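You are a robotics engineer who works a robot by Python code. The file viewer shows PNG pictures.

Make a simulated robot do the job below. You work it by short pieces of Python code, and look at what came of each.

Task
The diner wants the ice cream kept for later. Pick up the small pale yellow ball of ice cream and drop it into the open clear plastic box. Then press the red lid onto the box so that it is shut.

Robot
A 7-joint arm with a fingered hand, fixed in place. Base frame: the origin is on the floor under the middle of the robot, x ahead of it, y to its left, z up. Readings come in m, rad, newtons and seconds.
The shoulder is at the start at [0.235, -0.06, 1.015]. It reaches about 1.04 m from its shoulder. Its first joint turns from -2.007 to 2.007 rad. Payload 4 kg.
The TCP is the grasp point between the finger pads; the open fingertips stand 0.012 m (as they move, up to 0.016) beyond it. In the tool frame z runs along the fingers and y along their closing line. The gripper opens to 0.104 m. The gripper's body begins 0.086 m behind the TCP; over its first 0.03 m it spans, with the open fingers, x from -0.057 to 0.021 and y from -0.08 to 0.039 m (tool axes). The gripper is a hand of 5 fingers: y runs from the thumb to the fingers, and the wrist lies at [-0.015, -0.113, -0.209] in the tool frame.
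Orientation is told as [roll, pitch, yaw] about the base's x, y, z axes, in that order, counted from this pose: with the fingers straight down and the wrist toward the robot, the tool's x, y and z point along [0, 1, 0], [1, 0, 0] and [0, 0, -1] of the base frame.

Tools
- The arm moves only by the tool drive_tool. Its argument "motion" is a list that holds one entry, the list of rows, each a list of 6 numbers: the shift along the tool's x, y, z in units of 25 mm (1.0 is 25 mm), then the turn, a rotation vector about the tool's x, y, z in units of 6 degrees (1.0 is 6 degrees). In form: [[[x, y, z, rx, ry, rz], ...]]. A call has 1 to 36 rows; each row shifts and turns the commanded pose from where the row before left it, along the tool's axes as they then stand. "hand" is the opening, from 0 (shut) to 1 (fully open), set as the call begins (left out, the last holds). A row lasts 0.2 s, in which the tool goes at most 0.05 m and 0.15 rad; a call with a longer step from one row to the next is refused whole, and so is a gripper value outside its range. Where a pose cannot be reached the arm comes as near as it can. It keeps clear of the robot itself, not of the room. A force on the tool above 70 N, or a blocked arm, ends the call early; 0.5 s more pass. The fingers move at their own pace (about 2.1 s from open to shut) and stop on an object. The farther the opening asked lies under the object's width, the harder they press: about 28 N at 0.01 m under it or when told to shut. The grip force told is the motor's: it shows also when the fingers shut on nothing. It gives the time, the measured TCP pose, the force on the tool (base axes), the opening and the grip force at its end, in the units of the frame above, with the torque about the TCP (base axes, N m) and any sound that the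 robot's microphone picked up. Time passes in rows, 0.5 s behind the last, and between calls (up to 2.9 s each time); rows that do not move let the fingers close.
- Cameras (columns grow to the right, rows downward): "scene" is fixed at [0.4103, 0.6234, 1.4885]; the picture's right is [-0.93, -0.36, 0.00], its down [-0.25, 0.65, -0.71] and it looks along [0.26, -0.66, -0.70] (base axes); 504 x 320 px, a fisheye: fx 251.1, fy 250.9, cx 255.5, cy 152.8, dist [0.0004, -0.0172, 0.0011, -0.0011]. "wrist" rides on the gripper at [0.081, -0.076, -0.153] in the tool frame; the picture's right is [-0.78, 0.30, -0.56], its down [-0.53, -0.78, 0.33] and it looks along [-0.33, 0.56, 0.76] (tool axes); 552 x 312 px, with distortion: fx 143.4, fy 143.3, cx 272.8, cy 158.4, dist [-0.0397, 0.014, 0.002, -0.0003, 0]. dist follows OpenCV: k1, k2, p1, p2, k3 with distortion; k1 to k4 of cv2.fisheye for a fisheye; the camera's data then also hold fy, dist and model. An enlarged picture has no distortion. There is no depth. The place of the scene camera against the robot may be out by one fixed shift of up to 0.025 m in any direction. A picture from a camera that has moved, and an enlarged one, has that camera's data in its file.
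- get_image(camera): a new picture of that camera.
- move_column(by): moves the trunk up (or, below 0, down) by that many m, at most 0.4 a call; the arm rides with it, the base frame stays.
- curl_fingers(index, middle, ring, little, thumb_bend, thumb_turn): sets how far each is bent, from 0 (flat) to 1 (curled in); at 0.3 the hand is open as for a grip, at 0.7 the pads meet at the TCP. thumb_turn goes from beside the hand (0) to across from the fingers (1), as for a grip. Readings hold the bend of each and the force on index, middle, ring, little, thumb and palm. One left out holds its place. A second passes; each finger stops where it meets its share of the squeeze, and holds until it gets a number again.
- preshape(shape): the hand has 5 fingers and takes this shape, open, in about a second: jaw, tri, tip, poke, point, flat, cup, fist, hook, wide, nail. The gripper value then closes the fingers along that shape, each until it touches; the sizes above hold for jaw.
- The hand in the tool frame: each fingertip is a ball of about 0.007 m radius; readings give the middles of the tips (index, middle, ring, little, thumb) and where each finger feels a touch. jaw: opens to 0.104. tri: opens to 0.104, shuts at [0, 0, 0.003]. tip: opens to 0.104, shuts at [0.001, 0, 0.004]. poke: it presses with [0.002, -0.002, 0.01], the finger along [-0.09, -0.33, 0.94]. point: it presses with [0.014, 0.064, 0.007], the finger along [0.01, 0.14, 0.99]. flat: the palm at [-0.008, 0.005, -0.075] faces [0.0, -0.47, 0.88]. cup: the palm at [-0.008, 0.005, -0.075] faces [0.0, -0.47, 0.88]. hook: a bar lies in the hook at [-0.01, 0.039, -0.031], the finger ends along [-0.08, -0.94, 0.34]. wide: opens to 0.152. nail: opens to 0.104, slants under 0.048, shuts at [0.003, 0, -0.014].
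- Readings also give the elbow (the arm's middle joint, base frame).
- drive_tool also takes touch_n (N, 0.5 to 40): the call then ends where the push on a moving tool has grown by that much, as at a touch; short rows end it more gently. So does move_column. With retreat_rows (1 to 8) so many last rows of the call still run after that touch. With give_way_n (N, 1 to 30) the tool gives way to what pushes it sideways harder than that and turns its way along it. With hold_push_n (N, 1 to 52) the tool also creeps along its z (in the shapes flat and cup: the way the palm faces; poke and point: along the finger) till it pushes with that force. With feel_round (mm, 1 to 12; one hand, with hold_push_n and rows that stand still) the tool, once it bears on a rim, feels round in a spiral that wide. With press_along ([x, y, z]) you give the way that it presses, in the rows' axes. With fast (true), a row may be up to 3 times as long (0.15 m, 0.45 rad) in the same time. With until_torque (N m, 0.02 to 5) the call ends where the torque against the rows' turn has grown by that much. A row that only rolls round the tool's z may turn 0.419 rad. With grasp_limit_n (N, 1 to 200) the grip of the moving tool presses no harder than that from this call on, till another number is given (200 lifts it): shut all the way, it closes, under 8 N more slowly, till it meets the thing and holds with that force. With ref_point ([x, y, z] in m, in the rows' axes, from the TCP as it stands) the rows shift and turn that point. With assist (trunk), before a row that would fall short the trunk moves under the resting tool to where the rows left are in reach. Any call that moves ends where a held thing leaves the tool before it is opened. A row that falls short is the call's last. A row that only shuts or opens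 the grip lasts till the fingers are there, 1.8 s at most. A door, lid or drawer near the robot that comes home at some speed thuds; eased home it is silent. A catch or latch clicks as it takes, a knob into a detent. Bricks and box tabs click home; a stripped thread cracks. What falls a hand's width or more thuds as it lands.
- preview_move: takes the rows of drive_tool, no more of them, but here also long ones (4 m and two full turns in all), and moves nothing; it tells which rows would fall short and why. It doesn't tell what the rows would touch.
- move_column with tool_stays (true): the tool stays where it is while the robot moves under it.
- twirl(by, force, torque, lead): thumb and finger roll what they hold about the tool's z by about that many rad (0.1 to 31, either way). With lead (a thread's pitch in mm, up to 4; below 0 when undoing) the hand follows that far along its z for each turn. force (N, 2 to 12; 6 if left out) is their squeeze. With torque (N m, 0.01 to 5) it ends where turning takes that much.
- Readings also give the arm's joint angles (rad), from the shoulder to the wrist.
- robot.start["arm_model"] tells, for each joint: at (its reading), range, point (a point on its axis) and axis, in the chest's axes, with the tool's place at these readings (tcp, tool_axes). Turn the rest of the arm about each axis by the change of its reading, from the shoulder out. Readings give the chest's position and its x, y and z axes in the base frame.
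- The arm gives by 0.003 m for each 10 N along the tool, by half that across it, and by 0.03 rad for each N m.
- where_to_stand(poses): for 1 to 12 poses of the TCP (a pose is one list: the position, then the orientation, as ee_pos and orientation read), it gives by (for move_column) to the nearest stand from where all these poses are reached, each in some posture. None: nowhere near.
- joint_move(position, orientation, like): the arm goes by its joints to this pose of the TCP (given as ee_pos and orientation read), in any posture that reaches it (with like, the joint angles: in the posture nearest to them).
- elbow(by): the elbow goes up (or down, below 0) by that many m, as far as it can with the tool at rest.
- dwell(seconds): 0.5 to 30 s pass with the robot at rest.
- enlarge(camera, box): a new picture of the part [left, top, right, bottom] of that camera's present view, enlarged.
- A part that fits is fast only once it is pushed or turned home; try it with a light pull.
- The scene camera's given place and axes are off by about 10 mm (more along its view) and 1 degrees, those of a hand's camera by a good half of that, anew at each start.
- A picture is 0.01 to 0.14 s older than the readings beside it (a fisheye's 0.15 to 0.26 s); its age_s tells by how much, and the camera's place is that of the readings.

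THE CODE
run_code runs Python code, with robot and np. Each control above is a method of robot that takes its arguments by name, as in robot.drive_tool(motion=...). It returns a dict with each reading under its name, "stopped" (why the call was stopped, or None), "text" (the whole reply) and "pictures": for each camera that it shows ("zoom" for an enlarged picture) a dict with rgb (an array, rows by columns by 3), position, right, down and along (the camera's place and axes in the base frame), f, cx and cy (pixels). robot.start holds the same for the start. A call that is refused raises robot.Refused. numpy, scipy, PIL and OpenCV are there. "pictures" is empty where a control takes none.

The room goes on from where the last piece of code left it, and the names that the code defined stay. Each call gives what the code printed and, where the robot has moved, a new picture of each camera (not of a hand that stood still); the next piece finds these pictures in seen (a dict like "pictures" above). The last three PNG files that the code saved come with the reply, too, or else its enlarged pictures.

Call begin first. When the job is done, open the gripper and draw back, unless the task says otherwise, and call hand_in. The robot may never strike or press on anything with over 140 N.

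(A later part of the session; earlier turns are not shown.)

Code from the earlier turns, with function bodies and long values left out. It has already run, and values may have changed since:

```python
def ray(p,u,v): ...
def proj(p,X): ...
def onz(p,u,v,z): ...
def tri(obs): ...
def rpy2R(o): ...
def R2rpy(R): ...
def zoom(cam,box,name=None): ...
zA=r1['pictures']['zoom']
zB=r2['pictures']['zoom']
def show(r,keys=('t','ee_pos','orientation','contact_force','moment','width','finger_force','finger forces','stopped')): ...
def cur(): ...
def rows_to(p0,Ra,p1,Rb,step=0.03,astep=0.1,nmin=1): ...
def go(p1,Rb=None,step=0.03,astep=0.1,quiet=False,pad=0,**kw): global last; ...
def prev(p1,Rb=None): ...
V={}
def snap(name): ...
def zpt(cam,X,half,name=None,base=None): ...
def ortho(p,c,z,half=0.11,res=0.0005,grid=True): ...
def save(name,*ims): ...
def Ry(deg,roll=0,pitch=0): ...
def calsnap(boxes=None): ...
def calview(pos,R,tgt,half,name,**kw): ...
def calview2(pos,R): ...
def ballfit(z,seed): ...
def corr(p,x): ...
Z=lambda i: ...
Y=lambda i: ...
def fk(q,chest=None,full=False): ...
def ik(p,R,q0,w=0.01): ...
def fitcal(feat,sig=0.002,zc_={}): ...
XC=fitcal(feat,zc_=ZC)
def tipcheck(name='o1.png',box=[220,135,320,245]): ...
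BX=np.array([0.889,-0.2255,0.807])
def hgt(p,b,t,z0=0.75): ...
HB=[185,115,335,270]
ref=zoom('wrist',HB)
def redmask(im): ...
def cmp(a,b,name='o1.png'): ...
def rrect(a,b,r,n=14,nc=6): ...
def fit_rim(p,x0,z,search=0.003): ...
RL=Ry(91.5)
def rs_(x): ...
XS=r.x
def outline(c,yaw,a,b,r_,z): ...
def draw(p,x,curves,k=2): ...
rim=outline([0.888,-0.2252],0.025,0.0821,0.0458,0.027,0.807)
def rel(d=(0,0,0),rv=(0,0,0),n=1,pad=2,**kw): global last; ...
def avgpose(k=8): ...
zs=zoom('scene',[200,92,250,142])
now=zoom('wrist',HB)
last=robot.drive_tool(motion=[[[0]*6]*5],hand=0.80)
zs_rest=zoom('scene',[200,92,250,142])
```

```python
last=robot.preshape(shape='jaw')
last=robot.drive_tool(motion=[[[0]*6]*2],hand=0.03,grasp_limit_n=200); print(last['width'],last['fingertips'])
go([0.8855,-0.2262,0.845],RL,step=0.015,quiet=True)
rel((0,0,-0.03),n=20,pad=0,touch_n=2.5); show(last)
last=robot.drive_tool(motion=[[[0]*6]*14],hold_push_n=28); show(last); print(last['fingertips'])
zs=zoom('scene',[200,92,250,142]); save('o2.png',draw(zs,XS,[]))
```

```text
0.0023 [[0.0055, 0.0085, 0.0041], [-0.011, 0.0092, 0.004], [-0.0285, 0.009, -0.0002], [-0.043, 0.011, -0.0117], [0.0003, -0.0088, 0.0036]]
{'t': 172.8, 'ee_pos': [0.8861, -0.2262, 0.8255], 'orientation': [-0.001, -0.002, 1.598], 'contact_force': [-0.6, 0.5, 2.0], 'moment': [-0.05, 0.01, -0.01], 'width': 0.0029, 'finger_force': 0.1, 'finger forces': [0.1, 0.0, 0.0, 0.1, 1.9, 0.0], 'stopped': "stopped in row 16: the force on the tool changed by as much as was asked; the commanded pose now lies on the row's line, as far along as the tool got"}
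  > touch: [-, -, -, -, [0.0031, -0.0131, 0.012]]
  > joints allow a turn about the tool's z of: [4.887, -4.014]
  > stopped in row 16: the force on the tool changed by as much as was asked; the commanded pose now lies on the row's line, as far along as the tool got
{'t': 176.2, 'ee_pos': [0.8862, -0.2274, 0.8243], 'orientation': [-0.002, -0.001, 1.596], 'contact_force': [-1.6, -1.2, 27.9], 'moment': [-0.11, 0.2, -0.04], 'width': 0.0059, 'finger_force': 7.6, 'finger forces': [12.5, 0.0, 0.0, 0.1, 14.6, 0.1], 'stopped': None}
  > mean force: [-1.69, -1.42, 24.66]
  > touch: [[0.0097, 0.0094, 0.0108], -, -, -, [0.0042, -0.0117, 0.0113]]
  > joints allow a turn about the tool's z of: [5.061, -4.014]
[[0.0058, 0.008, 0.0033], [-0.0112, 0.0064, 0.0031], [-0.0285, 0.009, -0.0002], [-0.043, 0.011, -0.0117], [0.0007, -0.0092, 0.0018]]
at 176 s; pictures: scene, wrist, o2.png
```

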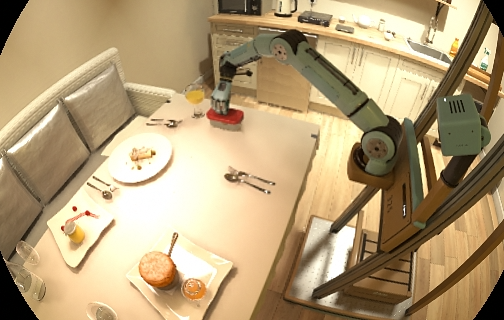

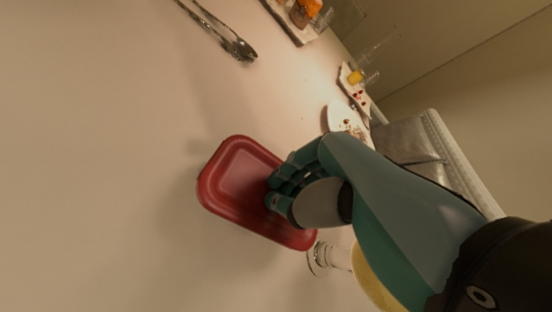

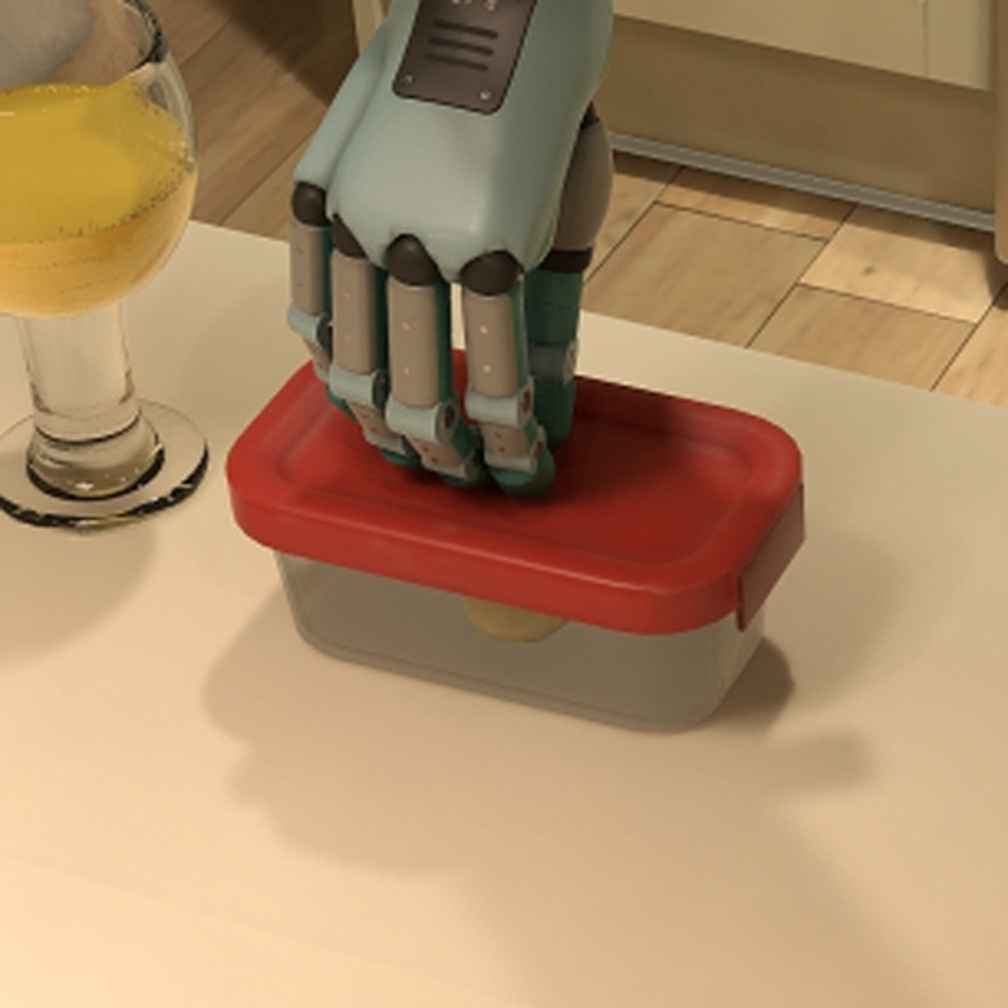

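```python
rel((0,0,0.05),n=8); show(last)
last=robot.preshape(shape='wide')
last=robot.drive_tool(motion=[[[0]*6]*2],hand=0.80)
go([0.8855,-0.2265,0.85],RL,step=0.015,quiet=True)
go([0.8855,-0.2265,0.811],RL,step=0.005,pad=2,touch_n=2)
last=robot.drive_tool(motion=[[[0]*6]*8],hand=0.58,grasp_limit_n=12); show(last)
za=zoom('scene',[200,92,250,142])
rel((0,0,0.009),n=6,pad=5); show(last)
zb_=zoom('scene',[200,92,250,142])
save('o2.png',za['rgb'],zb_['rgb'])
```

```text
{'t': 177.1, 'ee_pos': [0.8873, -0.2258, 0.825], 'orientation': [0.002, -0.007, 1.599], 'contact_force': [-0.6, -0.2, 3.7], 'moment': [0.02, 0.07, 0.0], 'width': 0.0037, 'finger_force': 0.0, 'finger forces': [2.5, 0.0, 0.0, 0.0, 0.9, 0.0], 'stopped': 'stopped in row 3: the held thing left the tool; the commanded pose is now the measured one'}
  > touch: [[0.0106, 0.0073, 0.0115], -, -, -, [0.0039, -0.012, 0.0124]]
  > joints allow a turn about the tool's z of: [4.887, -4.014]
  > stopped in row 3: the held thing left the tool; the commanded pose is now the measured one
{'t': 183.1, 'ee_pos': [0.8838, -0.2242, 0.8169], 'orientation': [0.0, 0.007, 1.598], 'contact_force': [0.4, -0.1, 1.6], 'moment': [-0.11, -0.01, -0.03], 'width': 0.1208, 'finger_force': 0.0, 'finger forces': [0.0, 0.0, 0.0, 0.1, 1.7, 0.0], 'stopped': "stopped in row 9: the force on the tool changed by as much as was asked; the commanded pose now lies on the row's line, as far along as the tool got"}
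  > touch: [-, -, -, -, [0.0008, -0.0703, 0.0022]]
  > joints allow a turn about the tool's z of: [5.061, -4.014]
  > stopped in row 9: the force on the tool changed by as much as was asked; the commanded pose now lies on the row's line, as far along as the tool got
{'t': 186.9, 'ee_pos': [0.8861, -0.2266, 0.8208], 'orientation': [-0.005, 0.024, 1.596], 'contact_force': [-1.1, -2.4, 10.2], 'moment': [-0.63, 0.03, -0.05], 'width': 0.0876, 'finger_force': 0.1, 'finger forces': [0.0, 0.0, 0.0, 0.1, 10.7, 0.0], 'stopped': None}
  > mean force: [-0.18, -2.91, 8.19]
  > touch: [-, -, -, -, [0.0037, -0.0597, 0.0089]]
  > joints allow a turn about the tool's z of: [5.061, -4.014]
{'t': 189.3, 'ee_pos': [0.8861, -0.2262, 0.8235], 'orientation': [-0.003, 0.001, 1.598], 'contact_force': [0.1, 0.5, -0.4], 'moment': [0.02, 0.03, 0.0], 'width': 0.0865, 'finger_force': 0.1, 'finger forces': [0.0, 0.0, 0.0, 0.0, 0.0, 0.0], 'stopped': None}
  > mean force: [0.04, -0.1, 0.2]
  > joints allow a turn about the tool's z of: [4.887, -4.014]
at 189 s; pictures: scene, wrist, o2.png
```

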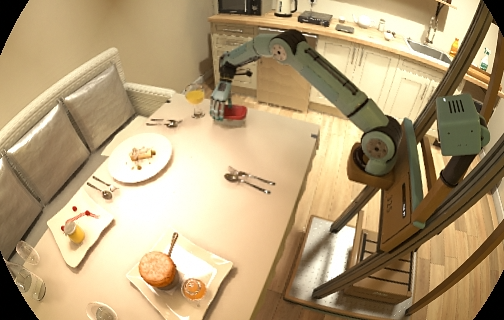

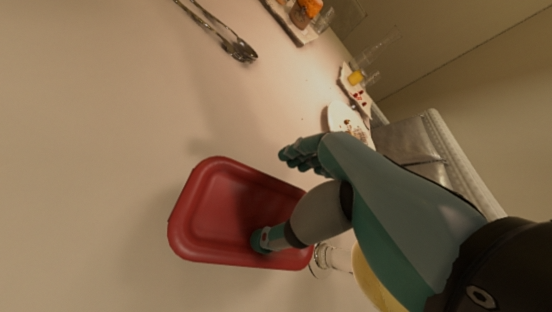

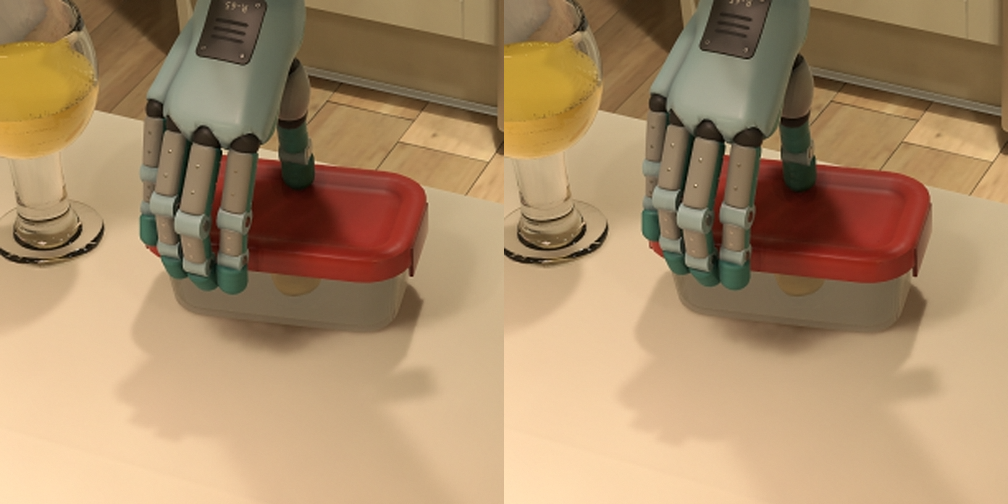

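```python
rel((0,0,0.07),n=10,pad=3); show(last)
assert last['ee_pos'][2]>0.88
V['mv1']=zpt('wrist',[0.885,-0.255,0.815],110)
zs=zoom('scene',[200,88,254,142]); save('o2.png',zs['rgb'],ortho(corr(V['mv1'],XC),[0.885,-0.255],0.815,half=0.126,res=0.0005))
```

```text
{'t': 192.0, 'ee_pos': [0.8852, -0.2257, 0.8947], 'orientation': [-0.003, 0.001, 1.598], 'contact_force': [-0.2, 0.2, -0.2], 'moment': [0.01, -0.04, 0.0], 'width': 0.0865, 'finger_force': 0.0, 'finger forces': [0.1, 0.1, 0.1, 0.0, 0.0, 0.1], 'stopped': None}
  > mean force: [-0.04, -0.24, -0.24]
  > joints allow a turn about the tool's z of: [2.443, -1.047]
at 192 s; pictures: scene, wrist, o2.png
```

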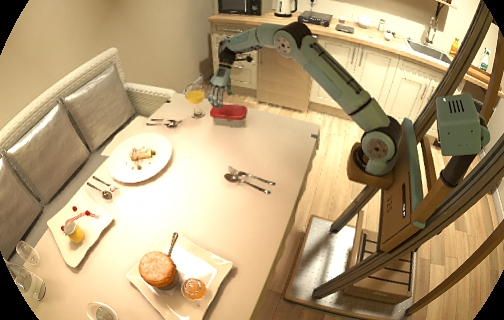

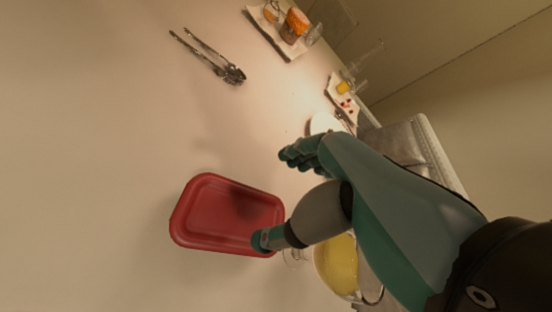

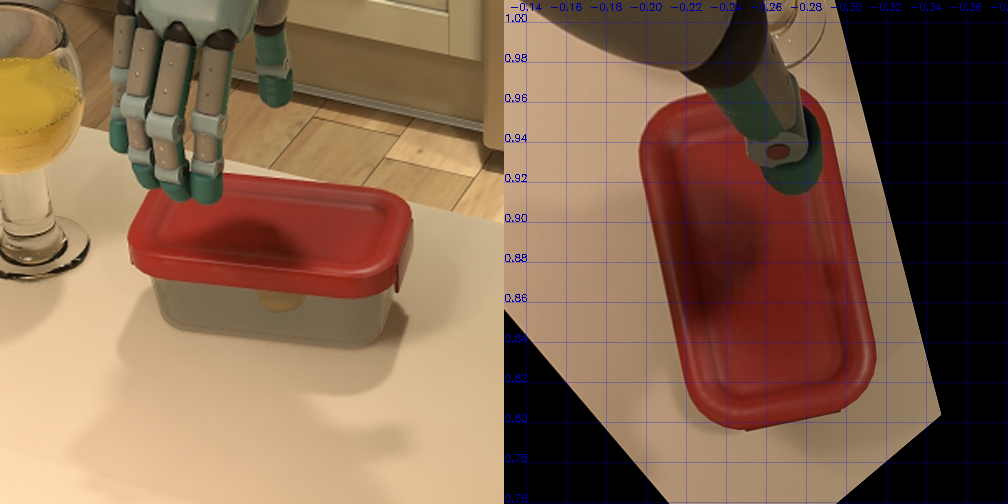

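```python
R2=Ry(102); RN=R2
last=robot.drive_tool(motion=[[[0]*6]*3],hand=0.82); assert not last['stopped']
go([0.882,-0.256,0.87],R2,step=0.015,pad=3); assert not last['stopped']
V['mv2']=zpt('wrist',[0.883,-0.256,0.815],110)
save('o1.png',draw(V['mv2'],XC,[(outline([0.883,-0.2557],np.deg2rad(12),0.0845,0.0485,0.029,0.816),(255,255,0))]))
go([0.882,-0.256,0.811],R2,step=0.005,pad=2,touch_n=2); assert not last['stopped']
last=robot.drive_tool(motion=[[[0]*6]*8],hand=0.58,grasp_limit_n=12); show(last); assert not last['stopped'] and last['finger_force']>8
za=zoom('scene',[200,88,254,142])
rel((0,0,0.009),n=6,pad=5); show(last)
zb_=zoom('scene',[200,88,254,142])
save('o2.png',za['rgb'],zb_['rgb'])
```

```text
{'t': 194.8, 'ee_pos': [0.8818, -0.2554, 0.8695], 'orientation': [0.002, -0.002, 1.779], 'contact_force': [0.8, 1.2, 0.1], 'moment': [0.0, 0.03, 0.01], 'width': 0.124, 'finger_force': 0.1, 'finger forces': [0.0, 0.0, 0.0, 0.1, 0.0, 0.1], 'stopped': None}
  > mean force: [0.0, -0.07, 0.1]
  > joints allow a turn about the tool's z of: [2.618, -0.873]
{'t': 197.8, 'ee_pos': [0.8804, -0.2567, 0.8115], 'orientation': [0.002, 0.0, 1.779], 'contact_force': [-0.1, -0.8, -0.3], 'moment': [-0.02, 0.0, 0.05], 'width': 0.124, 'finger_force': 0.1, 'finger forces': [0.1, 0.0, 0.1, 0.0, 0.1, 0.1], 'stopped': None}
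  > mean force: [-0.08, 0.29, 0.03]
  > joints allow a turn about the tool's z of: [5.236, -3.84]
{'t': 200.5, 'ee_pos': [0.8804, -0.2567, 0.8119], 'orientation': [0.002, 0.0, 1.779], 'contact_force': [0.1, -0.3, 0.9], 'moment': [-0.01, 0.0, -0.02], 'width': 0.0928, 'finger_force': 11.7, 'finger forces': [6.4, 2.2, 1.7, 0.0, 10.4, 0.0], 'stopped': None}
  > mean force: [0.06, 0.22, 0.45]
  > touch: [[0.0071, 0.0484, -0.0058], [-0.0114, 0.0476, 0.0042], [-0.0267, 0.0482, 0.0006], -, [0.0007, -0.0502, -0.0051]]
  > joints allow a turn about the tool's z of: [5.236, -3.84]
{'t': 202.8, 'ee_pos': [0.8816, -0.2564, 0.8211], 'orientation': [0.002, -0.002, 1.779], 'contact_force': [-0.1, -0.1, -1.4], 'moment': [0.02, 0.03, -0.04], 'width': 0.0934, 'finger_force': 12.1, 'finger forces': [5.9, 2.6, 1.9, 0.0, 10.2, 0.1], 'stopped': None}
  > mean force: [0.07, 0.03, -1.4]
  > touch: [[0.0052, 0.0483, -0.0053], [-0.0115, 0.0481, 0.0044], [-0.0279, 0.0486, 0.0003], -, [0.0001, -0.0495, -0.0047]]
  > joints allow a turn about the tool's z of: [5.061, -3.84]
at 203 s; pictures: scene, wrist, o1.png, o2.png
```

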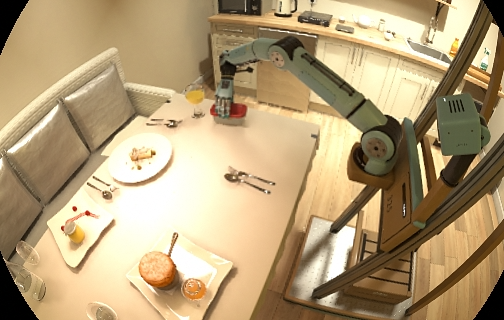

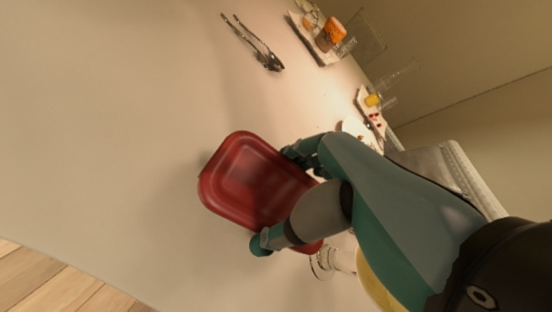

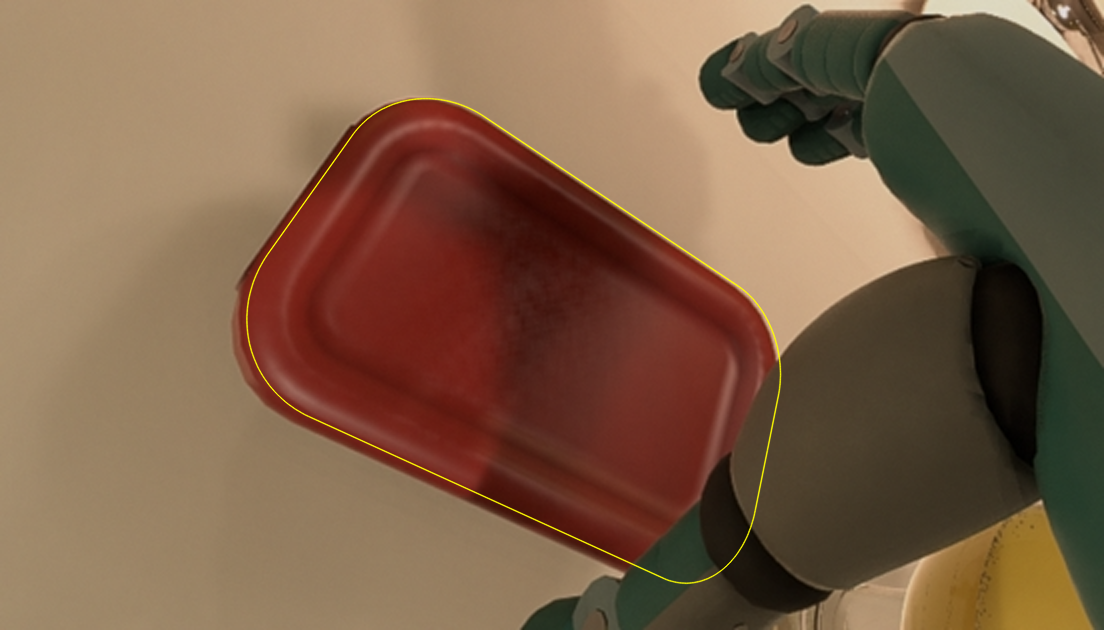

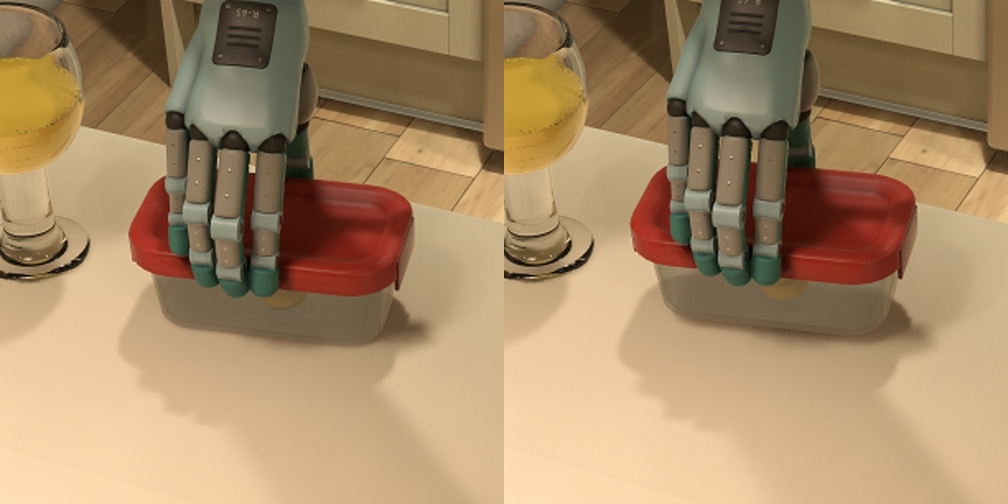

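```python
go([0.886,-0.2255,0.820],RL,step=0.004,astep=0.025,pad=2); assert not last['stopped']
RN=RL
rel((0,0,-0.012),n=12,pad=0,touch_n=2.0); show(last)
assert last['ee_pos'][2]<0.814
last=robot.drive_tool(motion=[[[0]*6]*6],hand=0.82); show(last); assert last['width']>0.115
rel((0,0,0.09),n=12,pad=2); show(last); assert last['ee_pos'][2]>0.89
zs=zoom('scene',[200,92,250,142]); V['fin']=zpt('wrist',BX,100)
save('o2.png',zs_rest['rgb'],zs['rgb'])
save('o1.png',draw(V['fin'],XC,[(outline([0.888,-0.2252],0.025,0.0845,0.0485,0.029,0.816),(255,255,0))]))
```

```text
{'t': 205.0, 'ee_pos': [0.8855, -0.2249, 0.8189], 'orientation': [-0.005, 0.004, 1.599], 'contact_force': [0.2, 0.3, -1.3], 'moment': [0.02, -0.03, 0.0], 'width': 0.0935, 'finger_force': 12.0, 'finger forces': [6.0, 2.3, 1.9, 0.1, 10.2, 0.0], 'stopped': None}
  > mean force: [0.04, 0.4, -1.11]
  > touch: [[0.0059, 0.0485, -0.0048], [-0.0109, 0.0477, 0.0043], [-0.0288, 0.0473, -0.0005], -, [0.0, -0.0503, -0.0047]]
  > joints allow a turn about the tool's z of: [5.061, -4.014]
{'t': 207.7, 'ee_pos': [0.8854, -0.2252, 0.8123], 'orientation': [-0.003, 0.004, 1.599], 'contact_force': [0.1, -0.1, -0.5], 'moment': [0.04, 0.01, -0.02], 'width': 0.0939, 'finger_force': 12.1, 'finger forces': [5.6, 2.6, 2.4, 0.0, 10.3, 0.0], 'stopped': "stopped in row 10: the force on the tool changed by as much as was asked; the commanded pose now lies on the row's line, as far along as the tool got"}
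  > touch: [[0.0056, 0.0474, -0.0048], [-0.0107, 0.0481, 0.0038], [-0.0264, 0.0483, 0.0004], -, [-0.0004, -0.0492, -0.005]]
  > joints allow a turn about the tool's z of: [5.061, -4.014]
  > stopped in row 10: the force on the tool changed by as much as was asked; the commanded pose now lies on the row's line, as far along as the tool got
{'t': 210.0, 'ee_pos': [0.8856, -0.2255, 0.8119], 'orientation': [-0.003, 0.004, 1.599], 'contact_force': [0.0, 0.5, 0.6], 'moment': [0.02, 0.02, -0.03], 'width': 0.1239, 'finger_force': 0.0, 'finger forces': [0.0, 0.0, 0.1, 0.1, 0.0, 0.0], 'stopped': None}
  > mean force: [-0.08, 0.1, -0.15]
  > joints allow a turn about the tool's z of: [5.061, -4.014]
{'t': 213.5, 'ee_pos': [0.8852, -0.2238, 0.902], 'orientation': [-0.003, 0.004, 1.599], 'contact_force': [0.1, -0.3, -0.4], 'moment': [-0.01, -0.02, -0.03], 'width': 0.1239, 'finger_force': 0.1, 'finger forces': [0.0, 0.0, 0.0, 0.1, 0.1, 0.0], 'stopped': None}
  > mean force: [-0.12, -0.09, 0.04]
  > joints allow a turn about the tool's z of: [2.443, -0.873]
at 214 s; pictures: scene, wrist, o2.png, o1.png
```

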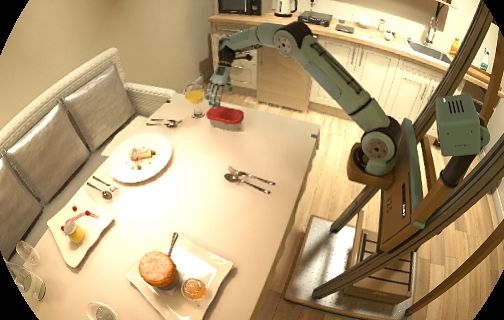

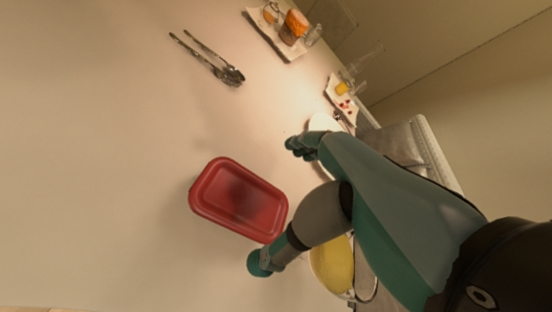

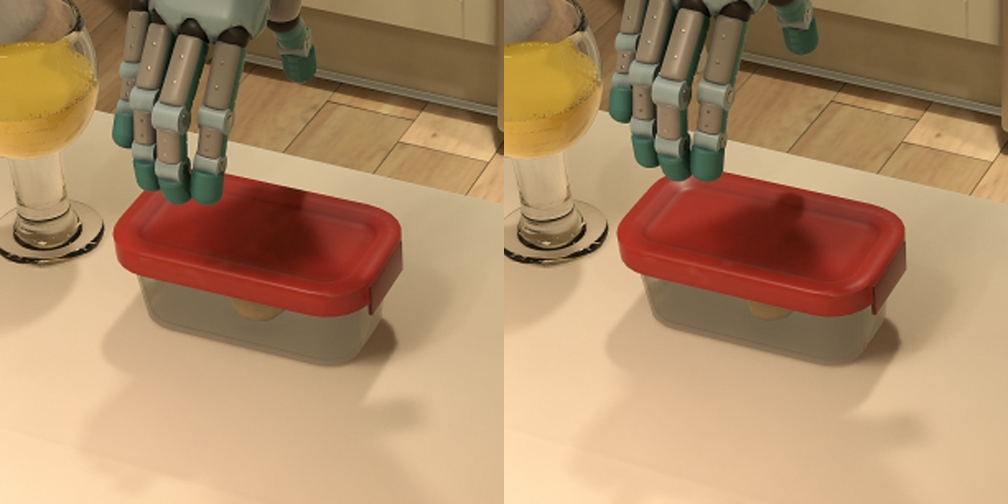

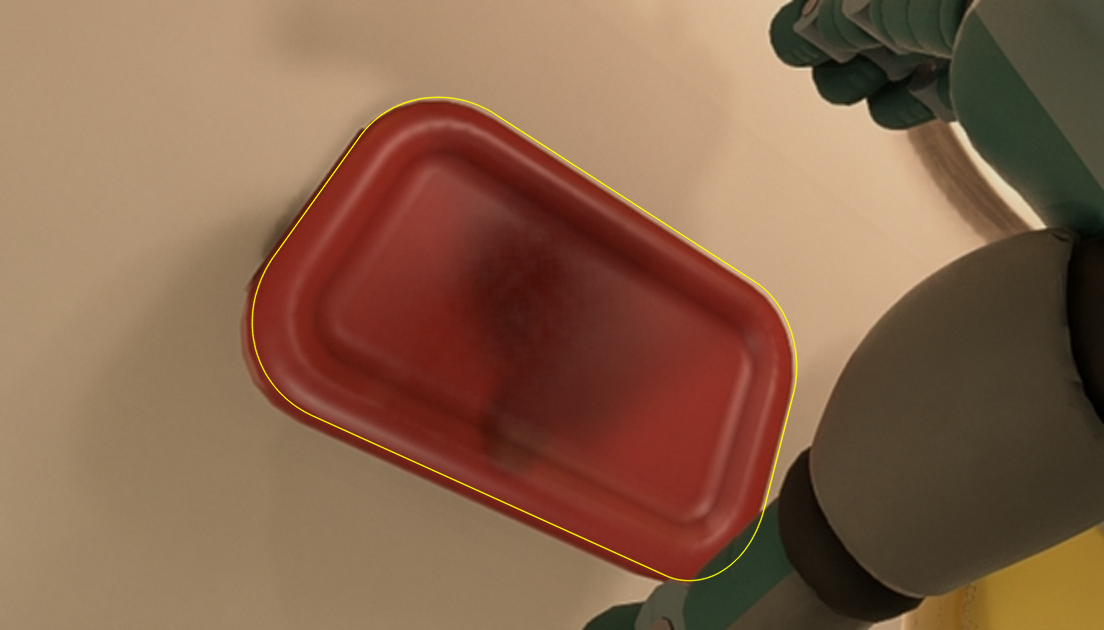

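```python
go([0.80,-0.26,0.99],RL,quiet=True); assert not last['stopped']
go([0.64,-0.36,1.04],Ry(20),pad=2)
f1=zoom('scene',[170,75,310,165]); f2=zoom('scene',[120,225,250,320]); f3=zoom('scene',[200,92,250,142])
save('o1.png',zA['rgb'],f1['rgb']); save('o2.png',zB['rgb'],f2['rgb']); save('o3.png',draw(f3,XS,[]))
```

```text
{'t': 218.3, 'ee_pos': [0.6396, -0.3606, 1.0399], 'orientation': [0.009, 0.0, 0.349], 'contact_force': [1.2, -0.1, -0.3], 'moment': [-0.02, 0.01, -0.03], 'width': 0.1239, 'finger_force': 0.1, 'finger forces': [0.0, 0.0, 0.0, 0.0, 0.0, 0.1], 'stopped': None}
  > mean force: [0.05, 0.03, -0.25]
  > joints allow a turn about the tool's z of: [0.698, -4.887]
at 218 s; pictures: scene, wrist, o1.png, o2.png, o3.png
```

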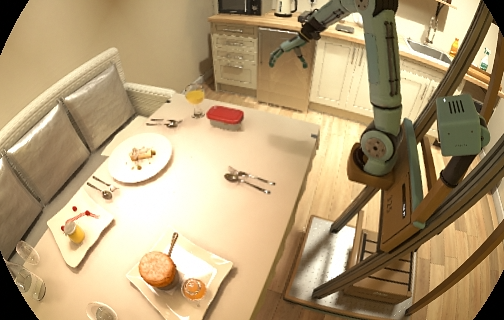

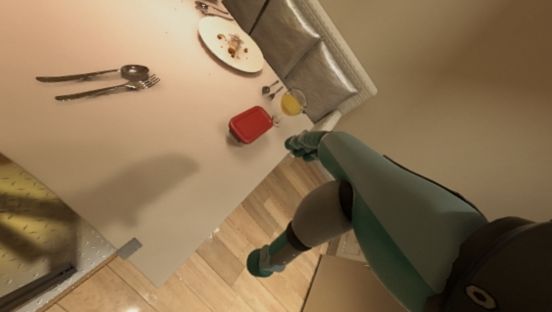

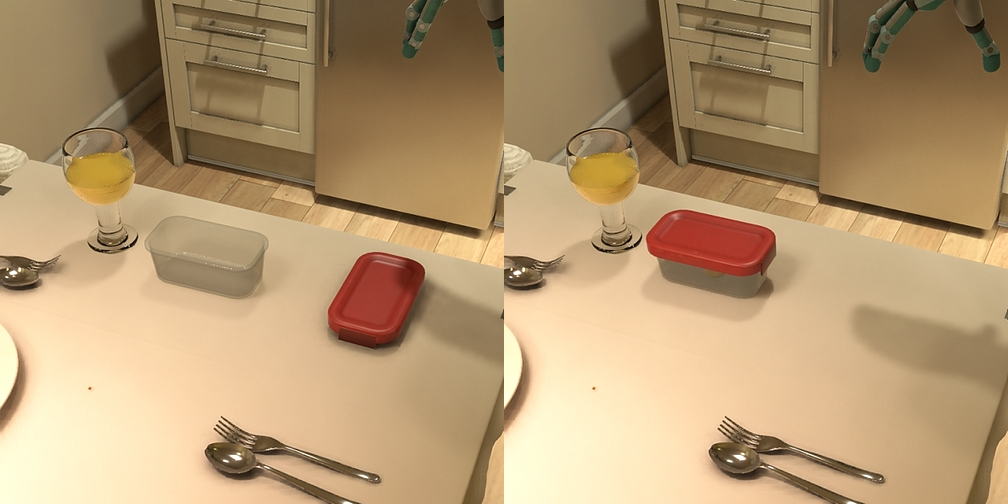

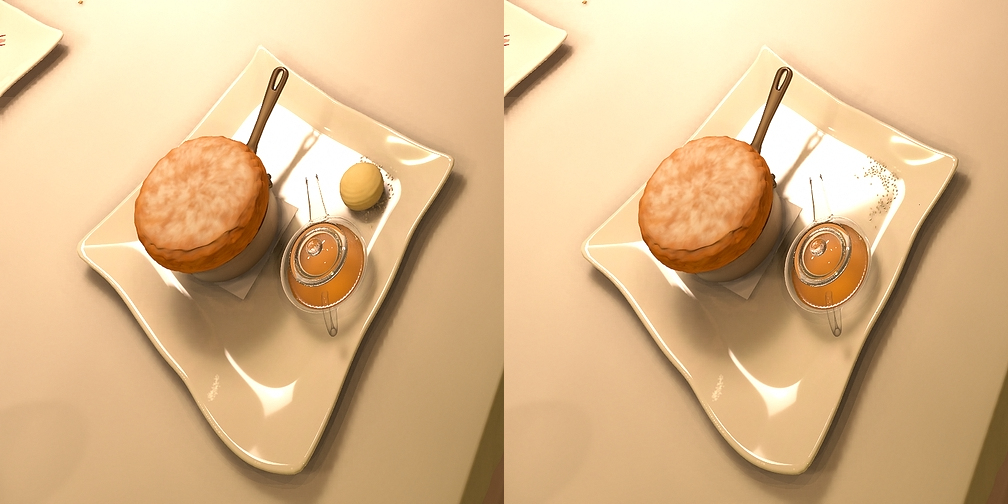

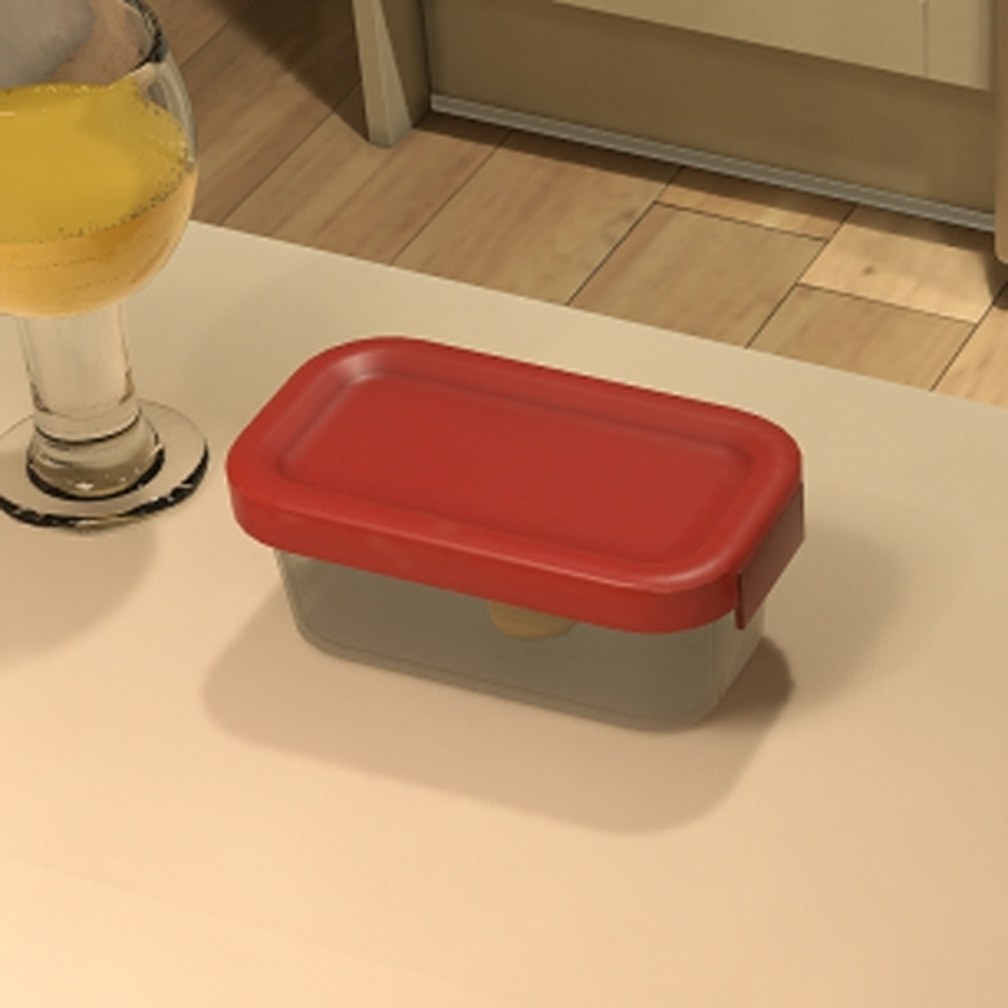

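Request:
hand_in()

```text
Handed in.
```

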